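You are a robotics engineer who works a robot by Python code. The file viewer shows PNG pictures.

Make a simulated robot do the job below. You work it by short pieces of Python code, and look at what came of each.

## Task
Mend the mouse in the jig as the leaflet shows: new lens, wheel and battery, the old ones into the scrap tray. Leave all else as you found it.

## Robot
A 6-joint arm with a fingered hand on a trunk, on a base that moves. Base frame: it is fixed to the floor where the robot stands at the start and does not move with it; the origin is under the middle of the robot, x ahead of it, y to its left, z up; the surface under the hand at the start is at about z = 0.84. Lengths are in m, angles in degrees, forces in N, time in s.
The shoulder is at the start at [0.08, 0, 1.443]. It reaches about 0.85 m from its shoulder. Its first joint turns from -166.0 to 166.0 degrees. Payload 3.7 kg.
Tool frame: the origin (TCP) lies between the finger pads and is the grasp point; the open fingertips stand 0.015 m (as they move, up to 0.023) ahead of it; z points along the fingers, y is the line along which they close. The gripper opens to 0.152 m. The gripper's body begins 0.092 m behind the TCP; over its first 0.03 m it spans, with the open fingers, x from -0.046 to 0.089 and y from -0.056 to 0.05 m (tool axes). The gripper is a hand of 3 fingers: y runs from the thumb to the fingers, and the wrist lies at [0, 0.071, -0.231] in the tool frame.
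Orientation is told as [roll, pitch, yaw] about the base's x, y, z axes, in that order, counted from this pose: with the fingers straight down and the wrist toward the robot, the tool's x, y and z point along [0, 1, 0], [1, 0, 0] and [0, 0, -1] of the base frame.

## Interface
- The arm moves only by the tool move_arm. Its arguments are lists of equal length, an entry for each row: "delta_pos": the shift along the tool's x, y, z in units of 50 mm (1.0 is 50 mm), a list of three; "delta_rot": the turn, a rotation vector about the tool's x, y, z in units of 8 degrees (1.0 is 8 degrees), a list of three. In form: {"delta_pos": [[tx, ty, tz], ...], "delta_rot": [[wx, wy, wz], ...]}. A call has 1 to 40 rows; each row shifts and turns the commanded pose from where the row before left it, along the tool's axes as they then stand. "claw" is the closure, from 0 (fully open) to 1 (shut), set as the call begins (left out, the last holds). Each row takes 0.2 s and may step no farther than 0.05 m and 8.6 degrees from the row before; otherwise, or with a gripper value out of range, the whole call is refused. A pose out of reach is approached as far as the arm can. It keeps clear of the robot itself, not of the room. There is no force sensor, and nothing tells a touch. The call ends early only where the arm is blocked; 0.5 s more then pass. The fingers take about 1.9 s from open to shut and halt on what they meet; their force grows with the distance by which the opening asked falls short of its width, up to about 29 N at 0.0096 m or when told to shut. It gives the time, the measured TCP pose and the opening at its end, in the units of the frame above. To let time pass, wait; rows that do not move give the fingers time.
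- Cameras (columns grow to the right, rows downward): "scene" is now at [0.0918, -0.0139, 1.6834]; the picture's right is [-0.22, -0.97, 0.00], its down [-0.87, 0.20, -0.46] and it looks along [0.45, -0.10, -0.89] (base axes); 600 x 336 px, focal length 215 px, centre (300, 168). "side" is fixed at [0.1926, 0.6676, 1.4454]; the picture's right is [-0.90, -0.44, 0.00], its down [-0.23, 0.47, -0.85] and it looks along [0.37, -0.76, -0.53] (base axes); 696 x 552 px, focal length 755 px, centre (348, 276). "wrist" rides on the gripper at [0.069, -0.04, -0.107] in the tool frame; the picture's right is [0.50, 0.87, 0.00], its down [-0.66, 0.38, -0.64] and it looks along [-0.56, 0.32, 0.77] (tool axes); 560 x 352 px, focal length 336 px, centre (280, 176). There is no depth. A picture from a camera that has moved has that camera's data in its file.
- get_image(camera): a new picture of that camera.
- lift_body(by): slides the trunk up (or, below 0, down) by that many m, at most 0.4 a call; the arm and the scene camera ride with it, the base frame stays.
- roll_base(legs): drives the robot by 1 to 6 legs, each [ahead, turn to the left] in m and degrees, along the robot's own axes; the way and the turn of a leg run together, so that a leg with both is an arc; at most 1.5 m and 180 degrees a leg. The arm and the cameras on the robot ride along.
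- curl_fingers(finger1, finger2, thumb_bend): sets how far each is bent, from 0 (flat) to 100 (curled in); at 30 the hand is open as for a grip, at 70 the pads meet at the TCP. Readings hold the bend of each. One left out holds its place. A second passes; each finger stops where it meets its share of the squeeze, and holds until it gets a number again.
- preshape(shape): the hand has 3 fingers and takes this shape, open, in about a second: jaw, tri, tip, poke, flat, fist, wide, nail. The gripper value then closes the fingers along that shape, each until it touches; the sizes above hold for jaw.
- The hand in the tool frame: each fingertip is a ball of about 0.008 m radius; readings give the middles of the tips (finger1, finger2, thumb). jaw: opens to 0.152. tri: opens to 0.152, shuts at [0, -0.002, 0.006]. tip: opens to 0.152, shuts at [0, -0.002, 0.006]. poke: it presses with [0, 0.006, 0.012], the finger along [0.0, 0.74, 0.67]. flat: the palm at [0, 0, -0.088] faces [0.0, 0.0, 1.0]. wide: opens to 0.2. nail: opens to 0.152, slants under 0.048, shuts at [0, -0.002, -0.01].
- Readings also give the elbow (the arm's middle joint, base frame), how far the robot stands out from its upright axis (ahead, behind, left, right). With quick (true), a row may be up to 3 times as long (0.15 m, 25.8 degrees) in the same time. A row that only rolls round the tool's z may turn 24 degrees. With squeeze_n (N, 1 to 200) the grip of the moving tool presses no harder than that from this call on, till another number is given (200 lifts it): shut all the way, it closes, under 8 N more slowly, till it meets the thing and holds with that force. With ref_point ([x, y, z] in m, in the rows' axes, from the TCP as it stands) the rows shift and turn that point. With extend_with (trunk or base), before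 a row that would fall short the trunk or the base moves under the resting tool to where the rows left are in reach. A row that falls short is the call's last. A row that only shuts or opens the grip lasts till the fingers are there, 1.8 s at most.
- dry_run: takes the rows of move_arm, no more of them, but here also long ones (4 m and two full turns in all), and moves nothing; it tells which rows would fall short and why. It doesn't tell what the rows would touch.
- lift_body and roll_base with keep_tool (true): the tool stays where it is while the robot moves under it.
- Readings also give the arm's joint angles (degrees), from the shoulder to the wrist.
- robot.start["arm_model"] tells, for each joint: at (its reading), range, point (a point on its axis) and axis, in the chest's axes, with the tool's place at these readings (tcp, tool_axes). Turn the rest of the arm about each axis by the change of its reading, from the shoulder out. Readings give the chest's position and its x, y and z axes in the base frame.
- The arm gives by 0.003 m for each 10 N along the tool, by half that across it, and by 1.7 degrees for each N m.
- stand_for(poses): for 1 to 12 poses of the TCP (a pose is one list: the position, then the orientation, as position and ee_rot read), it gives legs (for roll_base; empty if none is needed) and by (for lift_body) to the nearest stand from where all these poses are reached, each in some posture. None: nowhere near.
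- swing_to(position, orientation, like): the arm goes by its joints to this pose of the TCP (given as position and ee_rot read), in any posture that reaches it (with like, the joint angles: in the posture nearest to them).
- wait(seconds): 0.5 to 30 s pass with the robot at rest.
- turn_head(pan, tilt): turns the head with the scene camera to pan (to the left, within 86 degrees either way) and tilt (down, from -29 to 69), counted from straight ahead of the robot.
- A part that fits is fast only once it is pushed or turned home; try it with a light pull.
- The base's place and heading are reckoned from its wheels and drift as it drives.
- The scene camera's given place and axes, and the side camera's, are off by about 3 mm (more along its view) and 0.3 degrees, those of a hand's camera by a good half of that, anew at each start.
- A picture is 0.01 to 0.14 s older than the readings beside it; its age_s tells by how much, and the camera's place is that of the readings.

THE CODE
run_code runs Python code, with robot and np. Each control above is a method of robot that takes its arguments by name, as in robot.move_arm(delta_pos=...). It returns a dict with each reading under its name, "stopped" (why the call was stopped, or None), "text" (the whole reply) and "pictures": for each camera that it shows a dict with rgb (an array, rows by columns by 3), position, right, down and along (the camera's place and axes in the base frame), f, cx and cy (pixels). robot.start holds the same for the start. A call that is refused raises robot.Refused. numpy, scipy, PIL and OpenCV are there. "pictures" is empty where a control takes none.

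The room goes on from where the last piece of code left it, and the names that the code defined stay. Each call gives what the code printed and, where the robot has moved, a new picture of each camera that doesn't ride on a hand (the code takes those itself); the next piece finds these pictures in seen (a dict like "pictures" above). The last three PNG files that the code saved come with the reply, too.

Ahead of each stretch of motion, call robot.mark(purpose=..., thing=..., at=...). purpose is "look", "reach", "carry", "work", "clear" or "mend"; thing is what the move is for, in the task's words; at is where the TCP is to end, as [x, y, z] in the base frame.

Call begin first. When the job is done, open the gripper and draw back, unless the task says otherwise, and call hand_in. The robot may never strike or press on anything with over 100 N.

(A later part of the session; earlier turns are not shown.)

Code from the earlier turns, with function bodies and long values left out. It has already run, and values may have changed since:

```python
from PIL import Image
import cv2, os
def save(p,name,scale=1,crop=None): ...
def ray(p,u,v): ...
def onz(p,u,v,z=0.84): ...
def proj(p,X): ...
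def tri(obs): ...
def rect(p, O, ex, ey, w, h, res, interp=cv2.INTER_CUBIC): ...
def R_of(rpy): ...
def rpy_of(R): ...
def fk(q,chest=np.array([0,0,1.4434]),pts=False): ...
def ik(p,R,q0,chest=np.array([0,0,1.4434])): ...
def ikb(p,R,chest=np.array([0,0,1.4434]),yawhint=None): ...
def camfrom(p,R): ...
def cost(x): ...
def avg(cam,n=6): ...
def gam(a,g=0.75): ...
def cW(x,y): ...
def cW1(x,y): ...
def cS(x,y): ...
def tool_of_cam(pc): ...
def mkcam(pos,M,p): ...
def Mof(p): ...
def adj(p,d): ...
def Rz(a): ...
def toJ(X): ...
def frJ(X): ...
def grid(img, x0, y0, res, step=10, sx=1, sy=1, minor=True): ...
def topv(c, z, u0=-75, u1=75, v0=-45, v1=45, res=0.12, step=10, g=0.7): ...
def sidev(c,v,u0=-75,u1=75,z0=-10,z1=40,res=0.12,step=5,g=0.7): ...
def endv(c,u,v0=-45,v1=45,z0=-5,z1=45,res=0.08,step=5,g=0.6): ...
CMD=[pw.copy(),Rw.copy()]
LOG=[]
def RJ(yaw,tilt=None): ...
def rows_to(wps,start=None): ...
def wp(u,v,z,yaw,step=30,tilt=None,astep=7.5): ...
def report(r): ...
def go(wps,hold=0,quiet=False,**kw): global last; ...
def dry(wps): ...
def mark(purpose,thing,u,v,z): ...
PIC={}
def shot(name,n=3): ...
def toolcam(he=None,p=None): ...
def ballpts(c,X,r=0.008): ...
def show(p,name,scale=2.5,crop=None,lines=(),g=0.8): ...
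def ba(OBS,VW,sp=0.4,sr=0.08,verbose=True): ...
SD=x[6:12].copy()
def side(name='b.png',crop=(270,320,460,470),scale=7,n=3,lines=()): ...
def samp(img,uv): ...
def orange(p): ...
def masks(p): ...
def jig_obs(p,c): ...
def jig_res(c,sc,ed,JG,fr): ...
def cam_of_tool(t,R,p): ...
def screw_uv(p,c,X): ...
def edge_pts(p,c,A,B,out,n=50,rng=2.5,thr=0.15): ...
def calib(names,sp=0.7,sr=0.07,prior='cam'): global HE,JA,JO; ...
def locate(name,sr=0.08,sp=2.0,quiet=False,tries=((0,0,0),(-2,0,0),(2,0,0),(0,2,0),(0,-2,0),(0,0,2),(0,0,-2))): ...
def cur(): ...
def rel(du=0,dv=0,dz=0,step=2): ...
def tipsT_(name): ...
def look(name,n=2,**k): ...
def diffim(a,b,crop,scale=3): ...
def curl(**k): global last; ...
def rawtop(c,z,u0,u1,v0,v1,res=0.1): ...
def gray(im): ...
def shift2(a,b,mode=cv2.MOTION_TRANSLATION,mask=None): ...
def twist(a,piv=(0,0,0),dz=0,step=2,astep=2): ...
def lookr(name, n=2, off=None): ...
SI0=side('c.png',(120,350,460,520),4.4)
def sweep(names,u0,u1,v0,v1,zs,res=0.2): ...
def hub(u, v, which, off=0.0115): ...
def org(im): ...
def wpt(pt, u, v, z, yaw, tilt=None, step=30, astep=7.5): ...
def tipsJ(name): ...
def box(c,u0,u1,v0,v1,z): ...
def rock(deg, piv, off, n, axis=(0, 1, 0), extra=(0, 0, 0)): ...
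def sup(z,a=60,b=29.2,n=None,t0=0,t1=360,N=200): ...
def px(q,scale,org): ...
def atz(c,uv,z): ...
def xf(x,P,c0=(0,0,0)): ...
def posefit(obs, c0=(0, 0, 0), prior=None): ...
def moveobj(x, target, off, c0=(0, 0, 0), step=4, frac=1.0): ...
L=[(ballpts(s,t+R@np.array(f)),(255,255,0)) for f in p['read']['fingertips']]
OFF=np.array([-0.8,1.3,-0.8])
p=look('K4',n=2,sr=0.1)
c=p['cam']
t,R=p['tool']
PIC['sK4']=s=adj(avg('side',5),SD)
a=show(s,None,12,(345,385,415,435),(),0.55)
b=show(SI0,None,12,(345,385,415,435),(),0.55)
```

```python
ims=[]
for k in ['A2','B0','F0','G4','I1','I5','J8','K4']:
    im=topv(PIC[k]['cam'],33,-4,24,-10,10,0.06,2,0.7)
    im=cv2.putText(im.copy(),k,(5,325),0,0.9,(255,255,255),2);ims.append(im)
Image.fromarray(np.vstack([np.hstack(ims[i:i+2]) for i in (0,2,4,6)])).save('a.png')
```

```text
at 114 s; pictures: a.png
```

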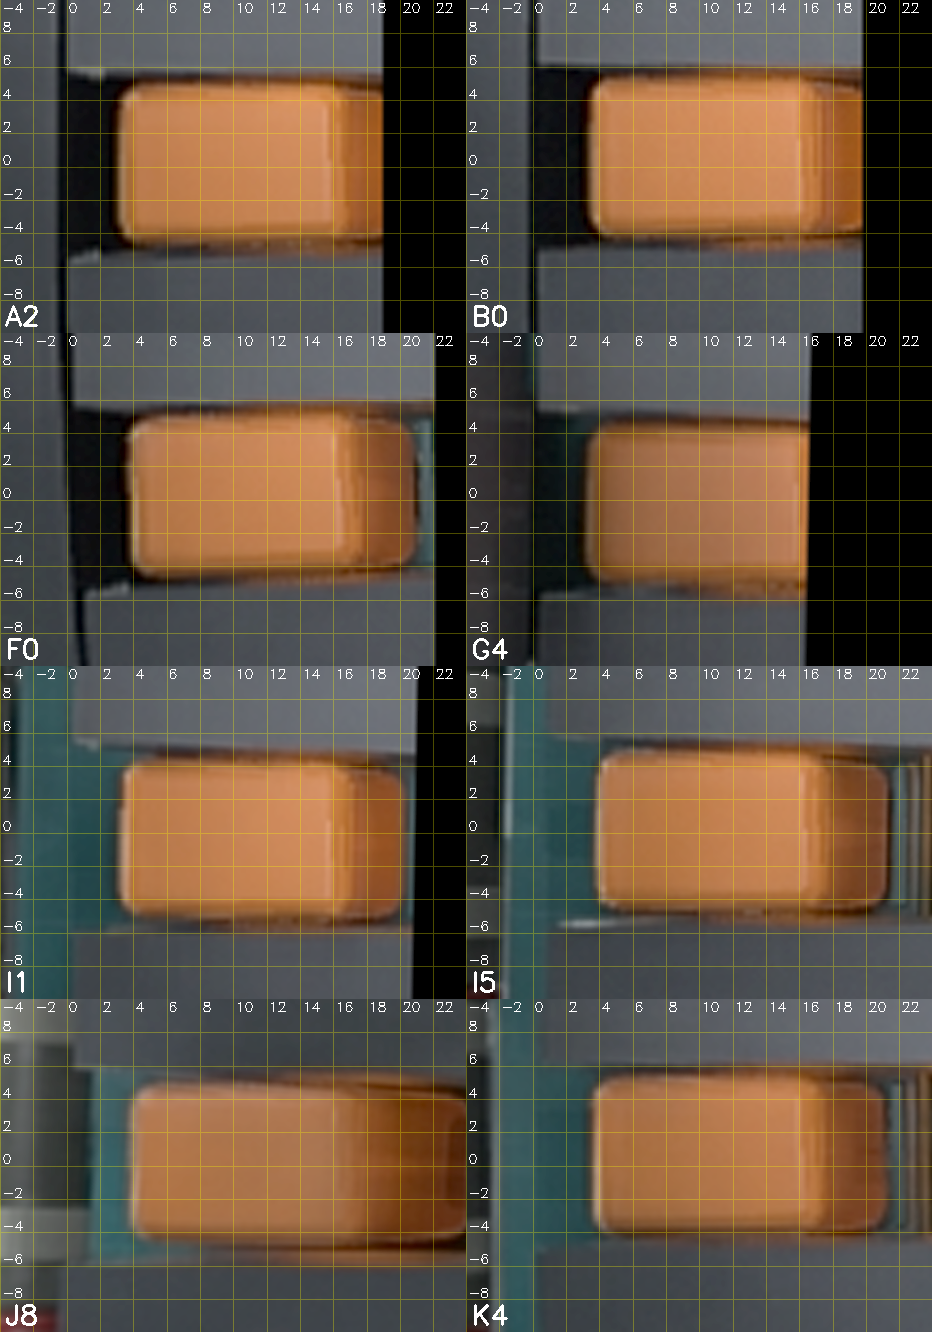

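```python
mark('reach','frame',-20.3,-1,15.5)
go([wp(-20.3,-1,30,-120.2,7),wp(-20.3,-1,23,-120.2,5),wp(-20.3,-1,16.5,-120.2,3.3)])
def look2(name,n=1,**k):
    global OFF
    r=LOG[-1][2];OFF=toJ(r['position'])-toJ(CMD[0])+np.array([-0.6,0.3,-0.3])
    p=look(name,n=n,**k);print(tipsJ(name).round(1).tolist());return p
p=look2('K5',sr=0.2)
c=p['cam'];t,R=p['tool']
show(p,'a.png',4,(110,20,450,260),[(ballpts(c,t+R@np.array(f)),(255,255,0)) for f in p['read']['fingertips']],0.6)
PIC['sK5']=s=adj(avg('side',2),SD)
L=[(ballpts(s,t+R@np.array(f)),(255,255,0)) for f in p['read']['fingertips']]
show(s,'b.png',13,(320,370,420,445),L,0.55)
```

```text
t 116.0 stop None | cmdJ [-20.3  -1.   16.5] measJ [-18.8   0.1  16.9] rot err [-0.1  0.1 -0.1] 
  grip 0.0659 fingers bend [50.0, 75.0, 50.0] tip r [45.8  2.2 47.1] tip z [ 6.6 -5.   6.3] 
  q [-1.9, 6.0, 0.0, 102.2, 28.0, -79.4, 135.8] chest [-0.0008, 0.0, 1.3842]
K5 cmd [-20.3  -1.   16.5] true [-21.42  -0.37  15.64] true-cmd [-1.12  0.63 -0.86] rot [-0.12  0.09 -0.2 ] n 1 69 rms 0.5
[[1.0, -40.3, 9.1], [-23.6, 0.0, 20.6], [2.8, 40.0, 9.2]]
[[1.0, -40.3, 9.1], [-23.6, 0.0, 20.6], [2.8, 40.0, 9.2]]
at 116 s; pictures: scene, side, a.png, b.png
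```

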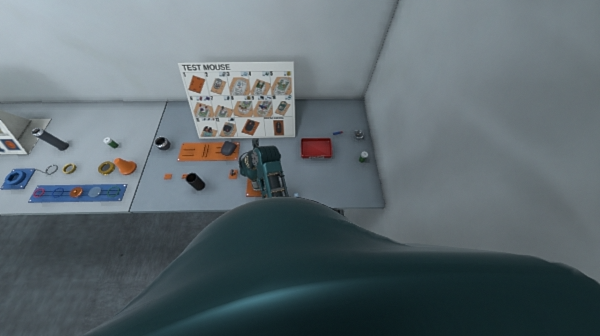

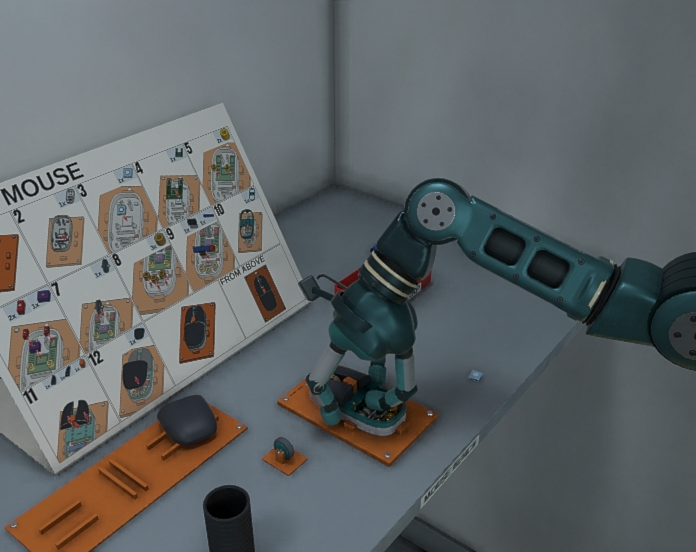

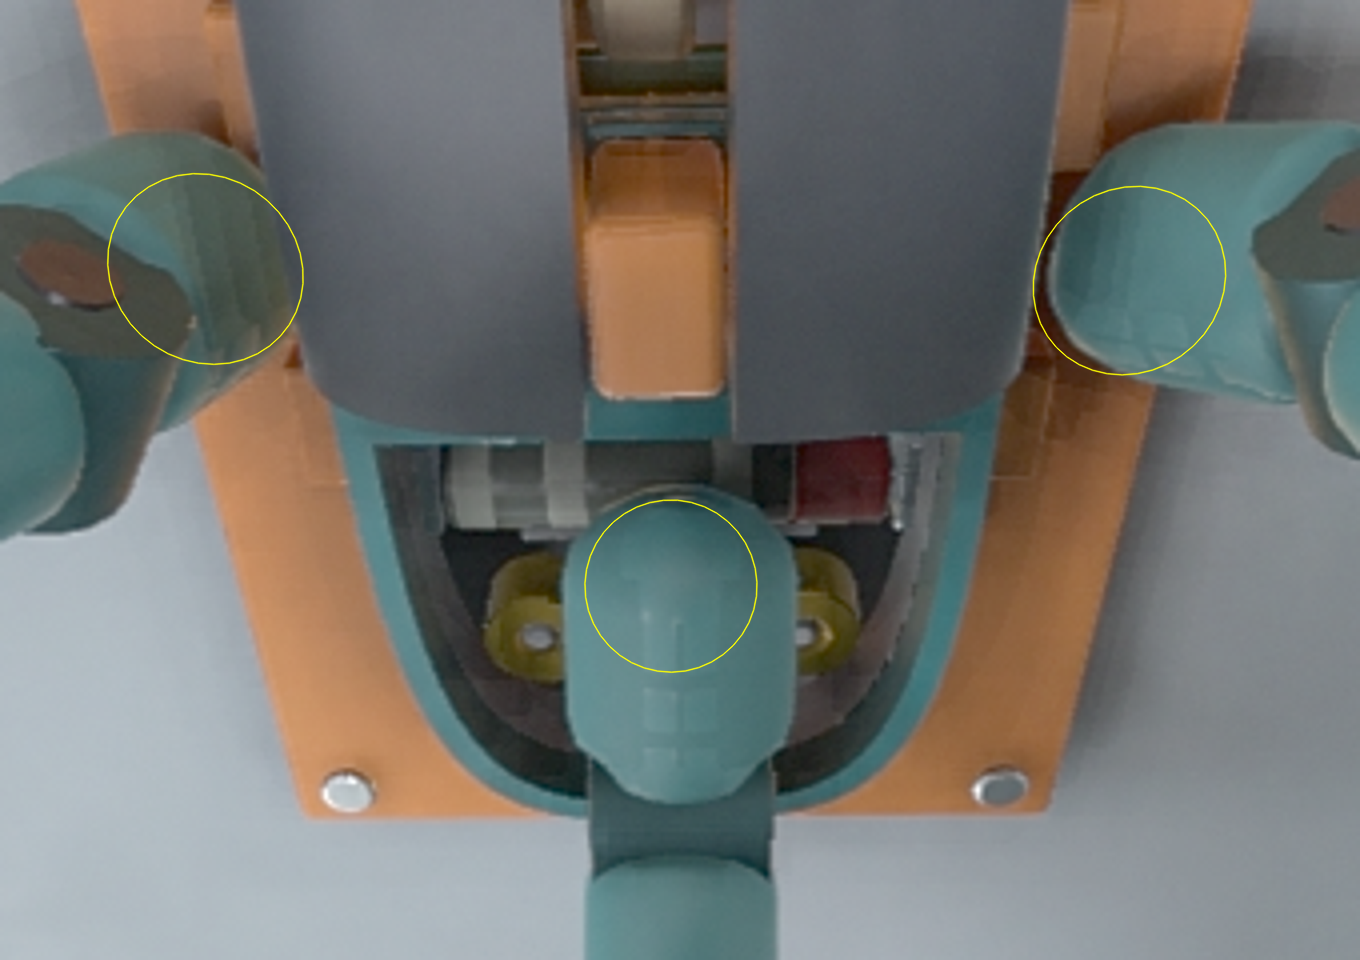

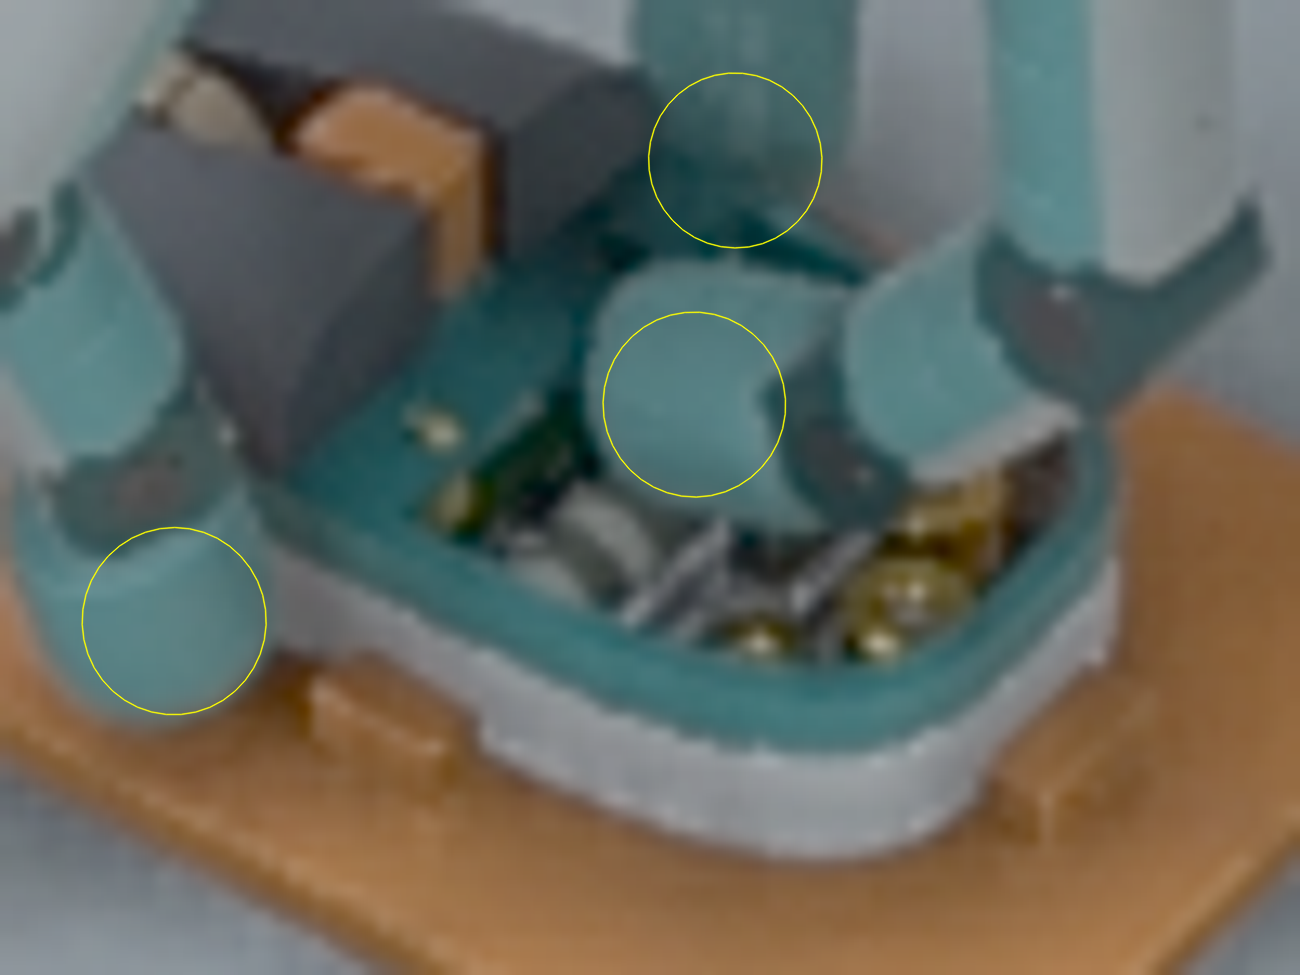

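```python
mark('work','frame',-20.3,-1,16.5)
curl(finger2=71.5)
p=look2('K6',sr=0.2)
c=p['cam'];t,R=p['tool']
show(p,'a.png',4,(110,20,450,260),[(ballpts(c,t+R@np.array(f)),(255,255,0)) for f in p['read']['fingertips']],0.6)
PIC['sK6']=s=adj(avg('side',2),SD)
L=[(ballpts(s,t+R@np.array(f)),(255,255,0)) for f in p['read']['fingertips']]
show(s,'b.png',13,(320,370,420,445),L,0.55)
```

```text
t 117.5 stop None | cmdJ [-20.3  -1.   16.5] measJ [-16.6  -1.3  20.2] rot err [-0.  -0.4 -0. ] 
  grip 0.0659 fingers bend [50.0, 73.0, 50.0] tip r [45.8  2.3 47.1] tip z [6.6 1.6 6.3] 
  q [-1.8, 6.2, 0.0, 102.7, 28.0, -79.6, 135.9] chest [-0.0013, -0.0004, 1.3843]
K6 cmd [-20.3  -1.   16.5] true [-18.94  -0.25  20.3 ] true-cmd [1.36 0.75 3.8 ] rot [-0.05 -0.35 -0.17] n 2 72 rms 0.57
[[3.5, -40.2, 13.9], [-21.2, -0.8, 18.7], [5.3, 40.2, 14.1]]
[[3.5, -40.2, 13.9], [-21.2, -0.8, 18.7], [5.3, 40.2, 14.1]]
at 118 s; pictures: scene, side, a.png, b.png
```

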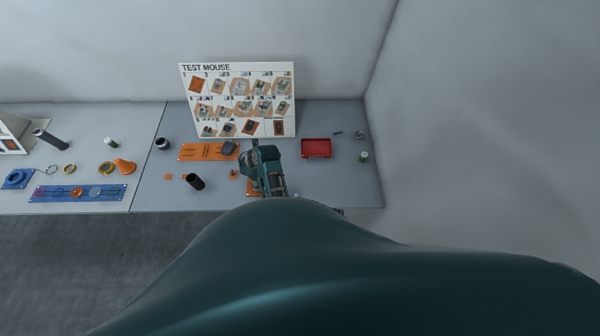

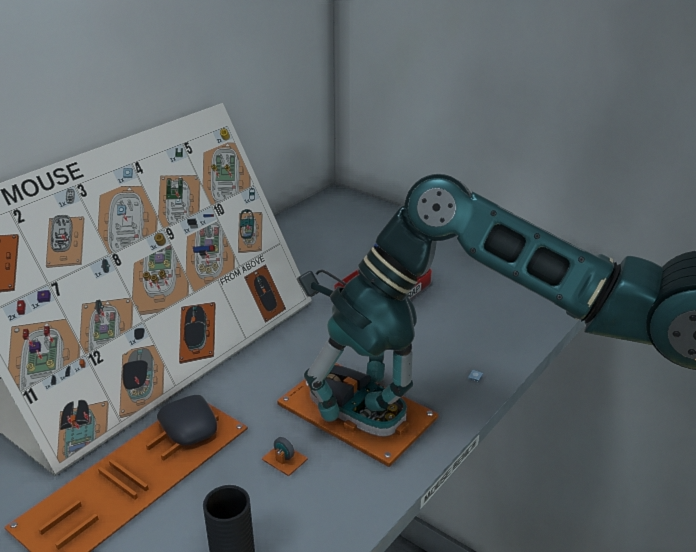

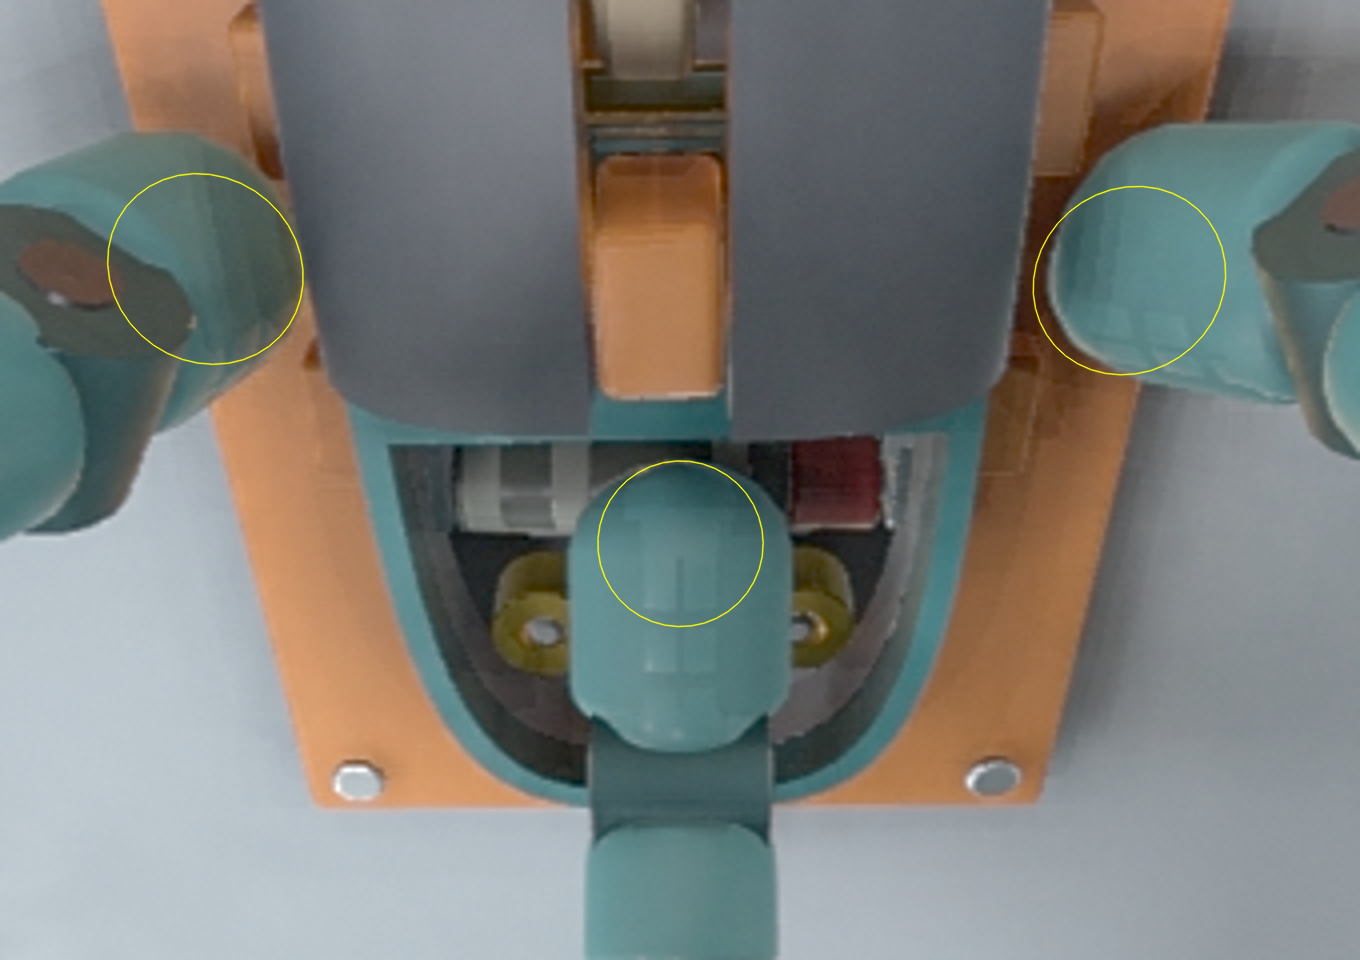

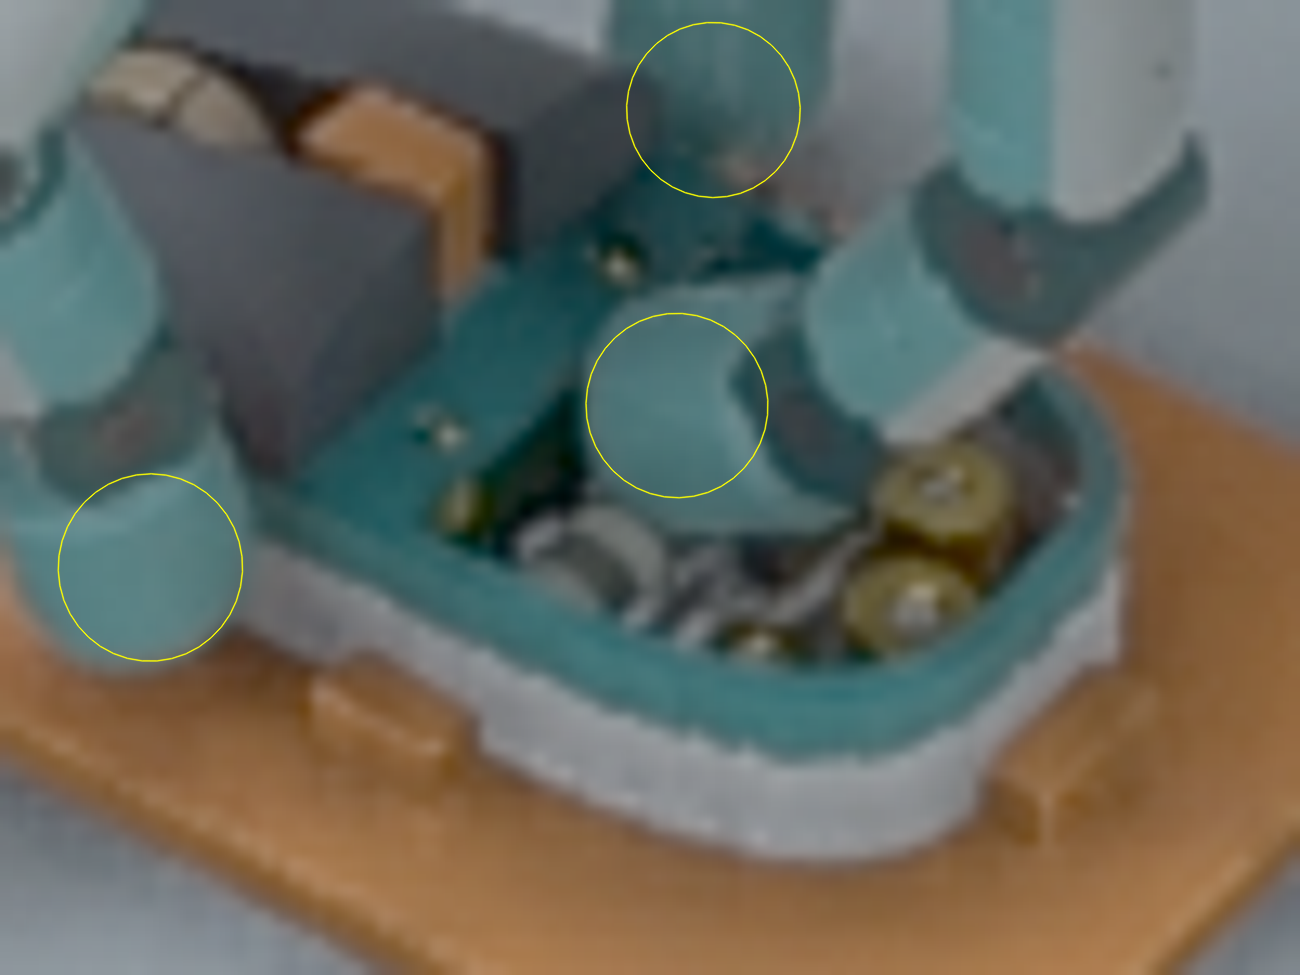

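```python
curl(finger1=54.5,thumb_bend=54)
p=look2('K7',sr=0.2)
curl(finger2=69)
p=look2('K8',sr=0.2)
a=show(PIC['K7'],None,2.5,(110,0,450,260),(),0.6);b=show(PIC['K8'],None,2.5,(110,0,450,260),(),0.6)
Image.fromarray(np.hstack([a,b])).save('a.png')
PIC['sK8']=s=adj(avg('side',2),SD)
a=show(PIC['sK6'],None,7,(300,350,420,445),(),0.6);b=show(s,None,7,(300,350,420,445),(),0.6)
Image.fromarray(np.hstack([a,b])).save('b.png')
```

```text
t 118.7 stop None | cmdJ [-20.3  -1.   16.5] measJ [-16.7   1.4  20.7] rot err [ 0.  -0.6 -0. ] 
  grip 0.054 fingers bend [53.0, 73.0, 54.0] tip r [40.4  2.3 39. ] tip z [6.5 2.  5.9] 
  q [-2.0, 6.4, 0.0, 102.6, 27.9, -79.5, 136.0] chest [-0.0005, 0.0001, 1.3842]
K7 cmd [-20.3  -1.   16.5] true [-17.53   1.4   20.73] true-cmd [2.77 2.4  4.23] rot [-0.03 -0.41 -0.2 ] n 2 69 rms 0.57
[[2.3, -33.8, 14.4], [-19.8, 1.1, 18.7], [1.6, 35.4, 15.0]]
[[2.3, -33.8, 14.4], [-19.8, 1.1, 18.7], [1.6, 35.4, 15.0]]
t 120.2 stop None | cmdJ [-20.3  -1.   16.5] measJ [-18.    0.6  21.3] rot err [ 0.  -0.6 -0.1] 
  grip 0.0559 fingers bend [52.0, 73.0, 53.0] tip r [42.2  2.2 41.9] tip z [6.9 2.5 5.8] 
  q [-1.9, 6.3, 0.0, 102.7, 28.0, -79.6, 136.0] chest [-0.0013, 0.0001, 1.3842]
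K8 cmd [-20.3  -1.   16.5] true [-18.24   0.95  20.97] true-cmd [2.06 1.95 4.47] rot [ 0.   -0.34 -0.2 ] n 1 70 rms 0.5
[[2.9, -35.6, 14.2], [-20.4, 1.0, 18.5], [3.2, 37.0, 15.3]]
[[2.9, -35.6, 14.2], [-20.4, 1.0, 18.5], [3.2, 37.0, 15.3]]
at 120 s; pictures: scene, side, a.png, b.png
```

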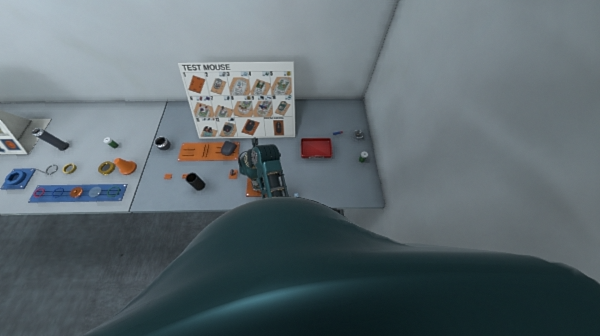

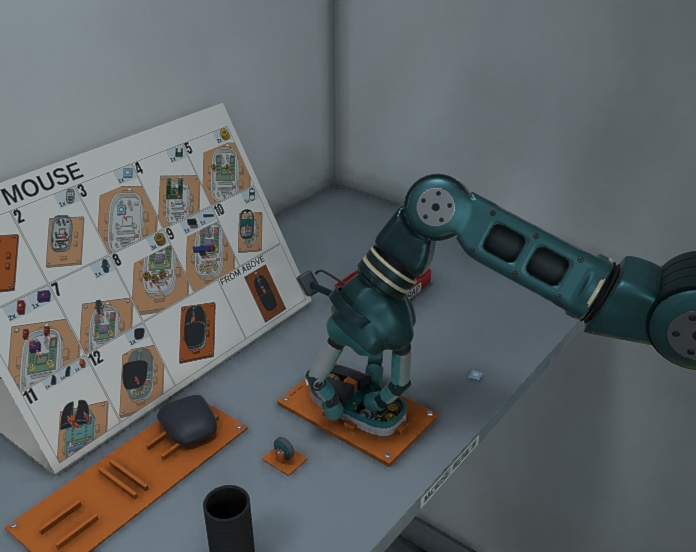

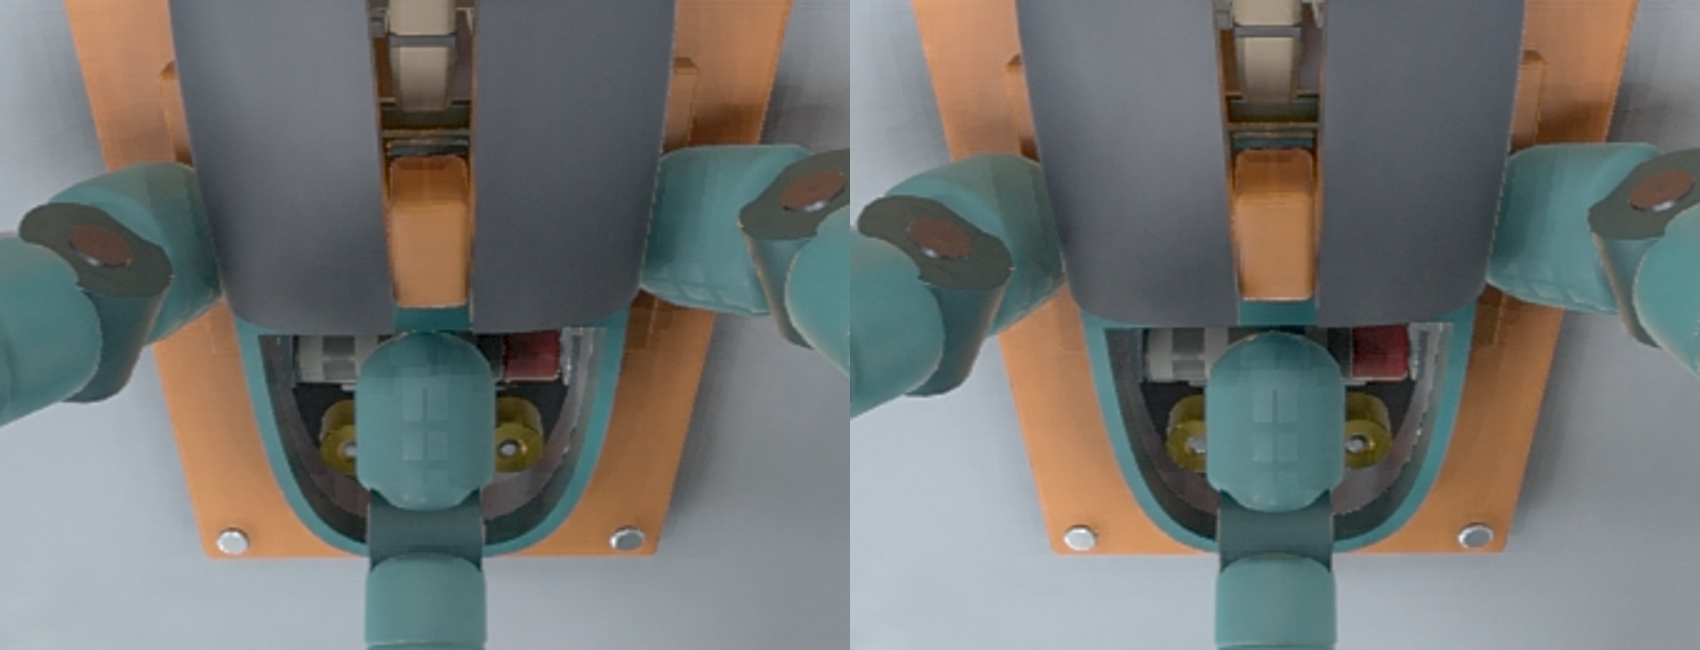

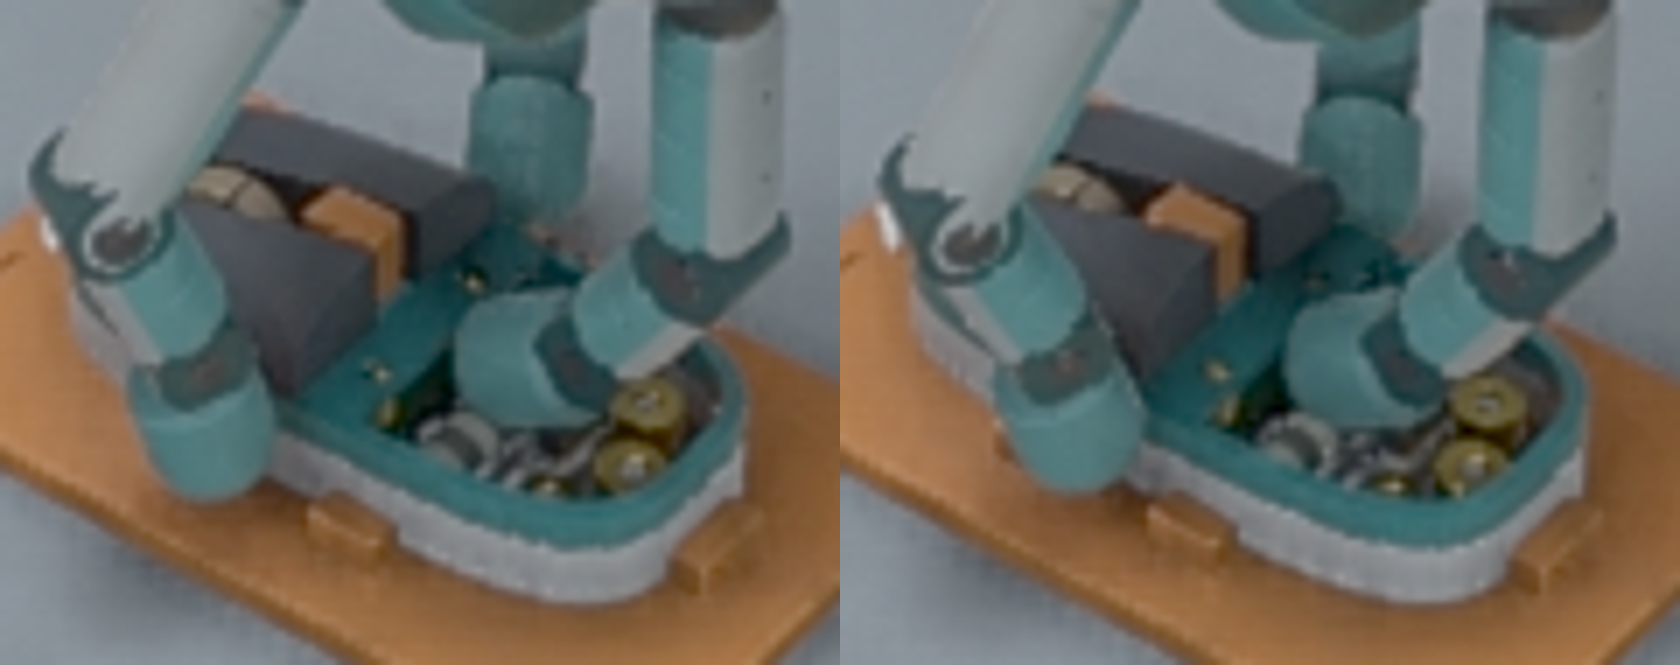

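```python
mark('work','frame',-15,-0.8,15.8)
go([wp(-15,-0.8,15.8,-120.2,2,(0,10,0),2.5)])
p=look2('K9',sr=0.2)
c=p['cam'];t,R=p['tool']
show(p,'a.png',4,(110,20,450,260),[(ballpts(c,t+R@np.array(f)),(255,255,0)) for f in p['read']['fingertips']],0.6)
PIC['sK9']=s=adj(avg('side',2),SD)
L=[(ballpts(s,t+R@np.array(f)),(255,255,0)) for f in p['read']['fingertips']]
show(s,'b.png',12,(305,360,415,445),L,0.55)
```

```text
t 121.3 stop None | cmdJ [-15.   -0.8  15.8] measJ [-14.    0.2  22.6] rot err [ 0.4 -0.8  0.3] 
  grip 0.0541 fingers bend [53.0, 72.0, 54.0] tip r [40.1  4.8 39.2] tip z [5.1 4.  5.9] 
  q [-0.1, 13.6, 0.0, 93.3, 30.8, -86.9, 138.5] chest [-0.0018, -0.0005, 1.3853]
K9 cmd [-15.   -0.8  15.8] true [-14.41   1.08  21.86] true-cmd [0.59 1.88 6.06] rot [ 0.27 -0.52  0.31] n 0 59 rms 0.28
[[4.0, -34.0, 13.5], [-19.8, 0.7, 18.7], [4.2, 34.9, 12.9]]
[[4.0, -34.0, 13.5], [-19.8, 0.7, 18.7], [4.2, 34.9, 12.9]]
at 121 s; pictures: scene, side, a.png, b.png
```

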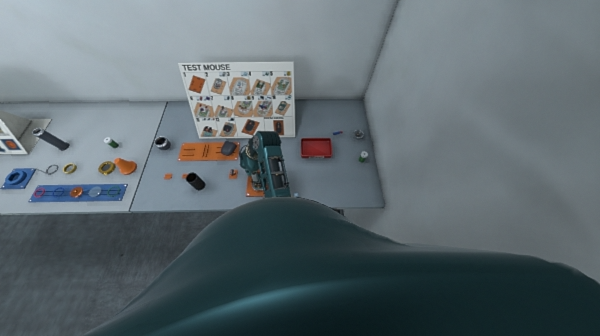

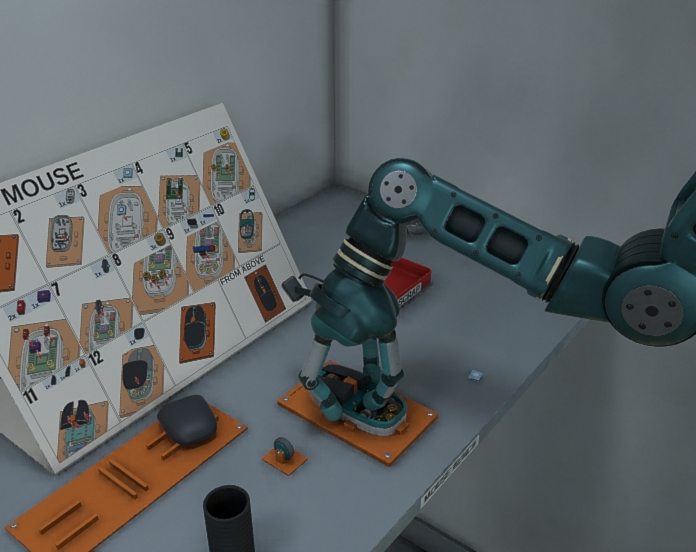

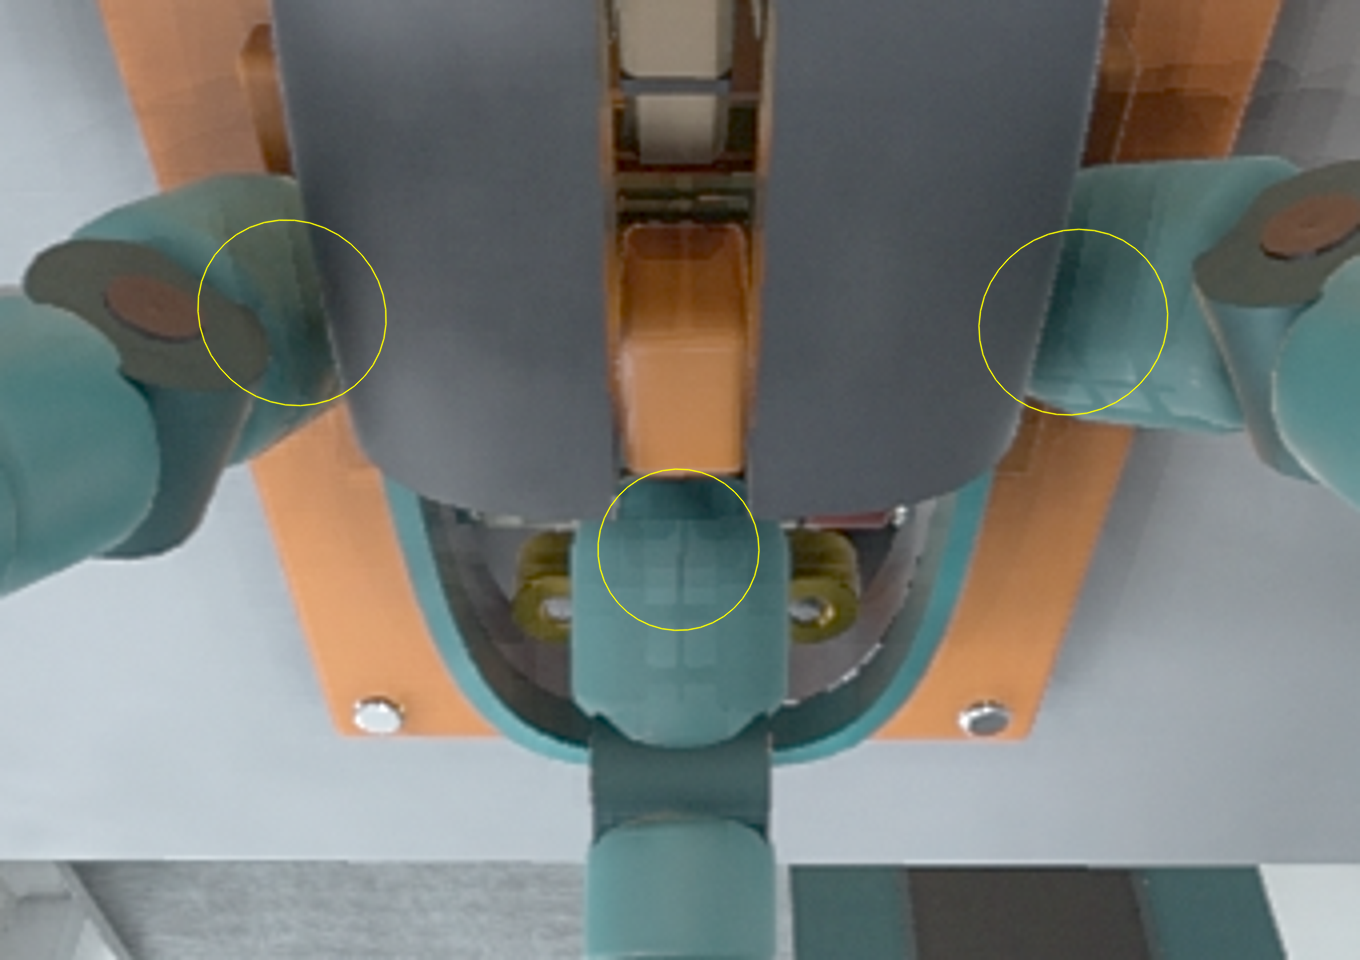

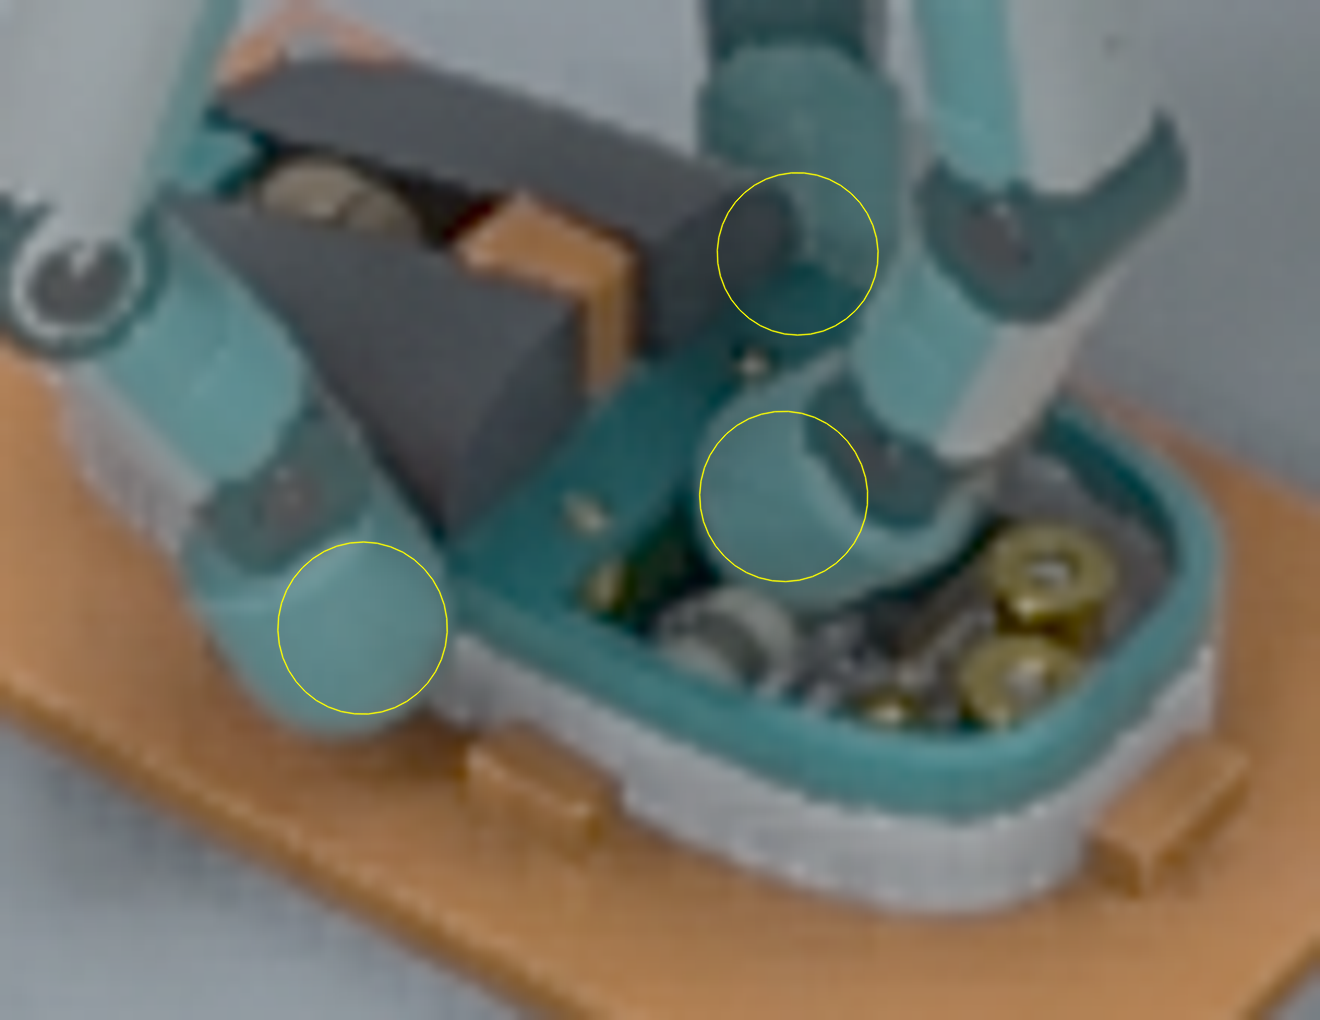

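```python
W_=rock(-8,(-22.3,0.8,19.0),(0.59,1.88,6.06),4,extra=(0.4,0,-0.8))
print([toJ(w[0]).round(1) for w in W_])
mark('work','frame',*toJ(W_[-1][0]))
go(W_)
p=look2('L0',sr=0.2)
c=p['cam'];t,R=p['tool']
show(p,'a.png',4,(110,20,450,260),[(ballpts(c,t+R@np.array(f)),(255,255,0)) for f in p['read']['fingertips']],0.6)
PIC['sL0']=s=adj(avg('side',2),SD)
a=show(PIC['sK9'],None,7,(300,350,420,445),(),0.6);b=show(s,None,7,(300,350,420,445),(),0.6)
Image.fromarray(np.hstack([a,b])).save('b.png')
```

```text
[array([-15. ,  -0.8,  15.9]), array([-15. ,  -0.8,  15.9]), array([-15. ,  -0.8,  16. ]), array([-15.1,  -0.8,  16.1])]
t 122.6 stop None | cmdJ [-15.1  -0.8  16.1] measJ [-14.7   0.1  22.4] rot err [ 0.3 -0.1 -0.1] 
  grip 0.0552 fingers bend [53.0, 72.0, 54.0] tip r [40.8  3.6 40.8] tip z [5.9 3.8 7.1] 
  q [-1.2, 8.5, 0.0, 100.1, 28.9, -81.6, 136.5] chest [-0.002, -0.0005, 1.3852]
L0 cmd [-15.1  -0.8  16.1] true [-15.09   0.68  20.86] true-cmd [-0.02  1.48  4.79] rot [ 0.18  0.03 -0.1 ] n 1 68 rms 0.58
[[5.1, -34.7, 14.1], [-18.8, 0.9, 17.2], [5.5, 35.8, 13.1]]
[[5.1, -34.7, 14.1], [-18.8, 0.9, 17.2], [5.5, 35.8, 13.1]]
at 123 s; pictures: scene, side, a.png, b.png
```

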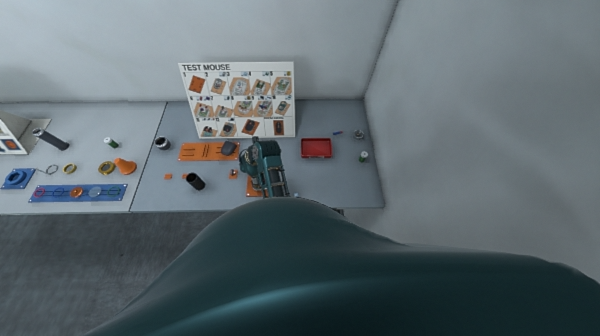

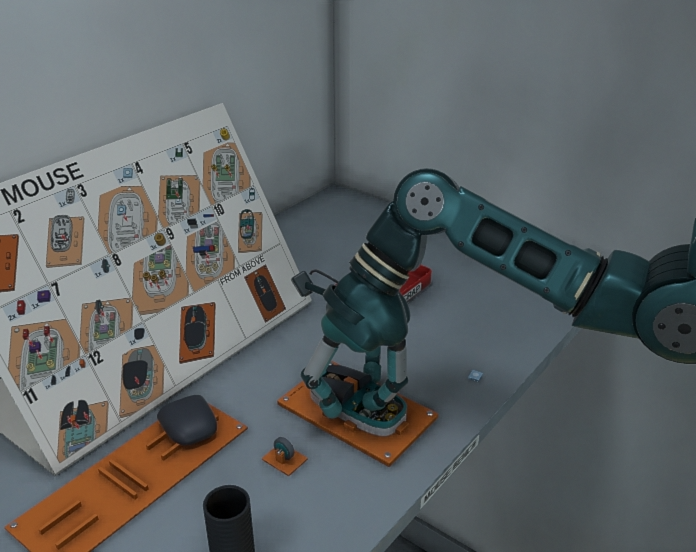

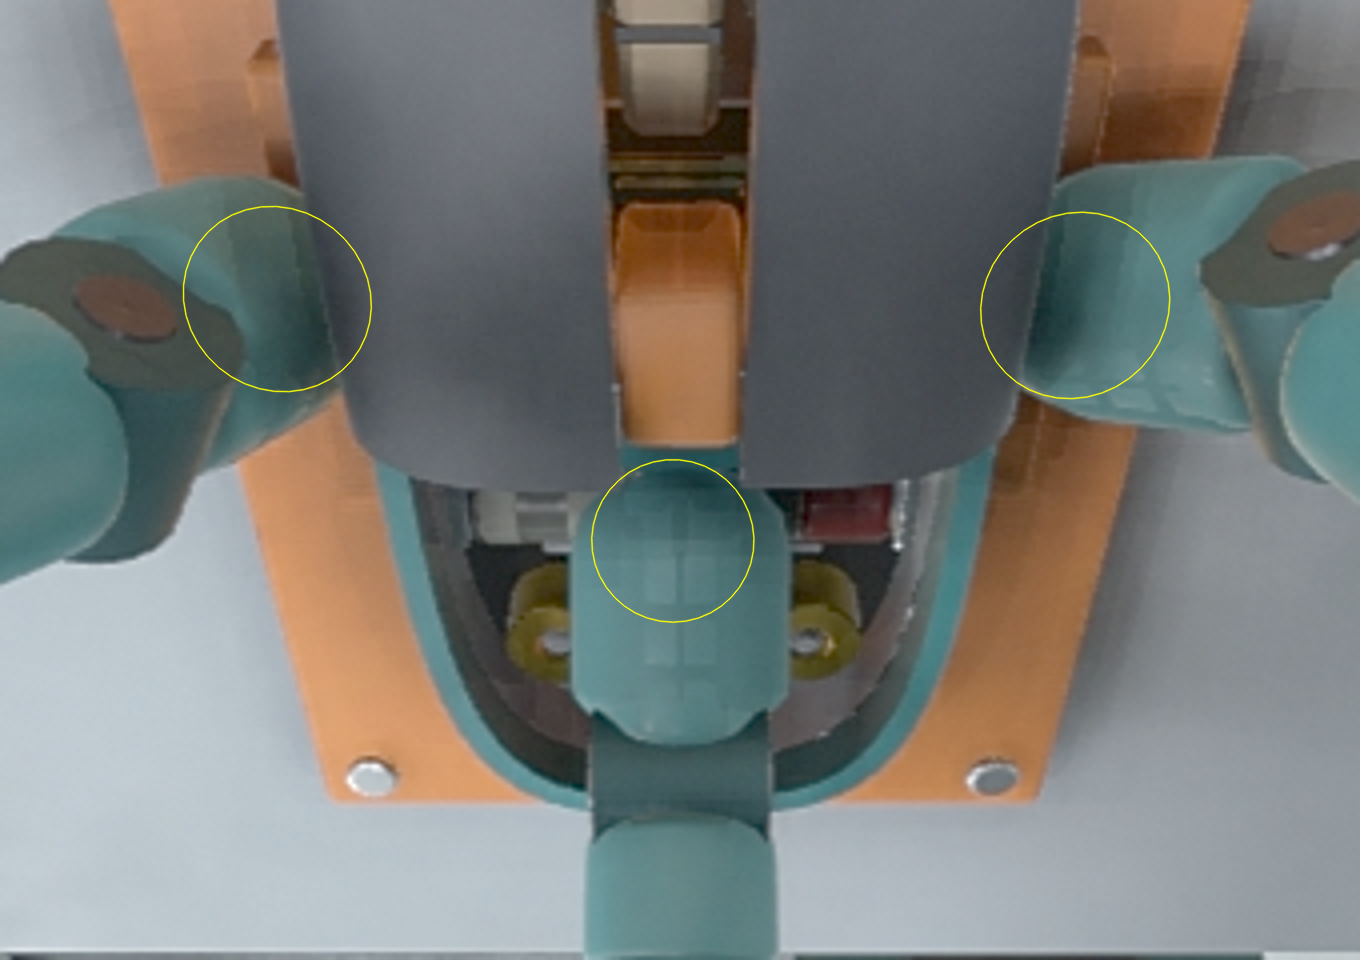

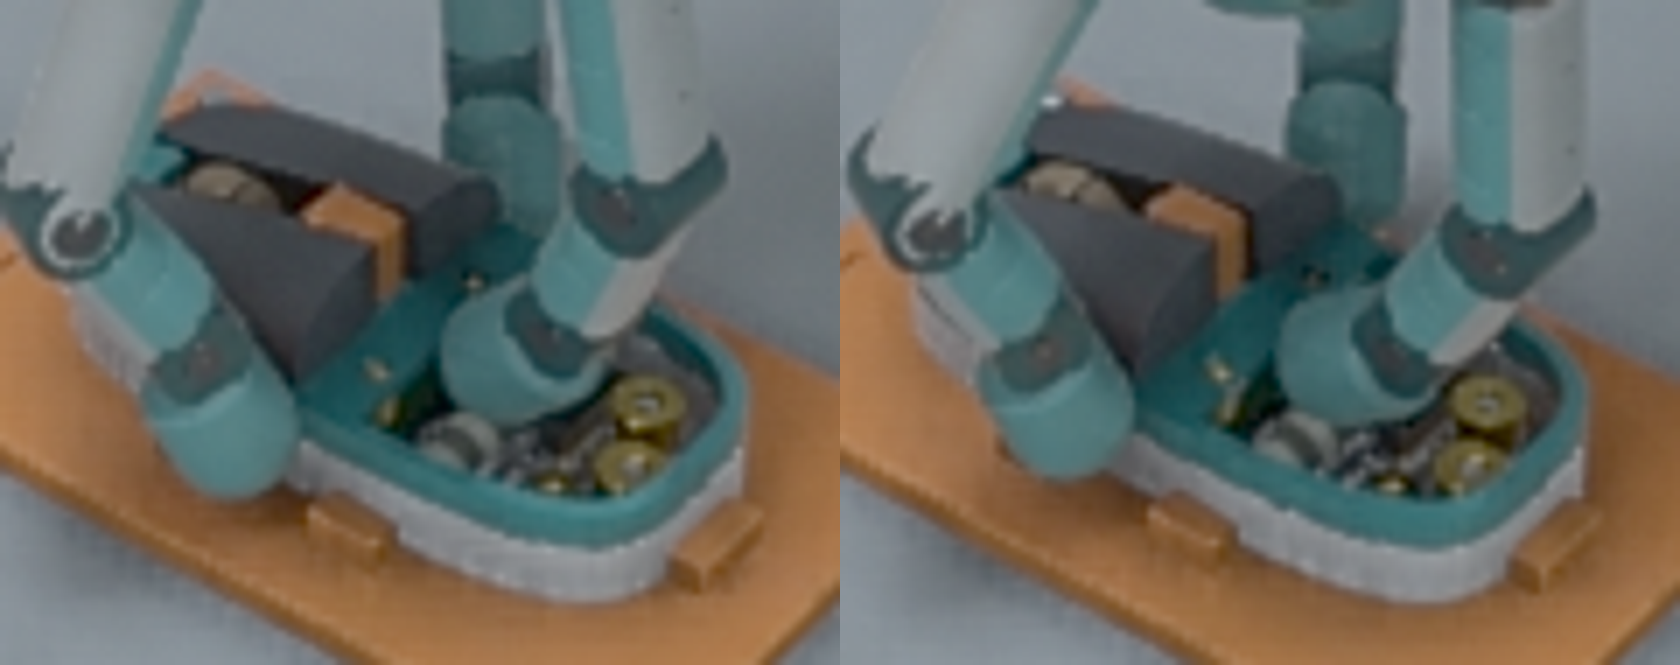

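```python
W_=rock(-8,(-21.5,0.8,18.0),(0,1.48,4.79),4,extra=(0.3,0,0.5))
print([toJ(w[0]).round(1) for w in W_])
mark('work','frame',*toJ(W_[-1][0]))
go(W_)
p=look2('L1',sr=0.3)
c=p['cam'];t,R=p['tool']
show(p,'a.png',4,(110,20,450,260),[(ballpts(c,t+R@np.array(f)),(255,255,0)) for f in p['read']['fingertips']],0.6)
PIC['sL1']=s=adj(avg('side',2),SD)
a=show(PIC['sL0'],None,7,(300,350,420,445),(),0.6);b=show(s,None,7,(300,350,420,445),(),0.6)
Image.fromarray(np.hstack([a,b])).save('b.png')
```

```text
[array([-15.1,  -0.8,  16.4]), array([-15.1,  -0.8,  16.8]), array([-15.2,  -0.8,  17.1]), array([-15.2,  -0.8,  17.4])]
t 124.2 stop None | cmdJ [-15.2  -0.8  17.4] measJ [-14.3   0.2  22.3] rot err [0.2 0.2 0.1] 
  grip 0.0557 fingers bend [53.0, 73.0, 54.0] tip r [40.8  2.2 40.8] tip z [5.9 2.5 7.1] 
  q [-2.5, 3.4, 0.0, 105.3, 27.4, -74.8, 133.4] chest [-0.0014, -0.0001, 1.3856]
L1 cmd [-15.2  -0.8  17.4] true [-15.66   0.64  21.27] true-cmd [-0.42  1.44  3.84] rot [0.23 0.15 0.04] n 2 79 rms 0.5
[[5.4, -34.6, 17.4], [-17.5, 1.4, 18.6], [5.7, 35.8, 16.5]]
[[5.4, -34.6, 17.4], [-17.5, 1.4, 18.6], [5.7, 35.8, 16.5]]
at 124 s; pictures: scene, side, a.png, b.png
```

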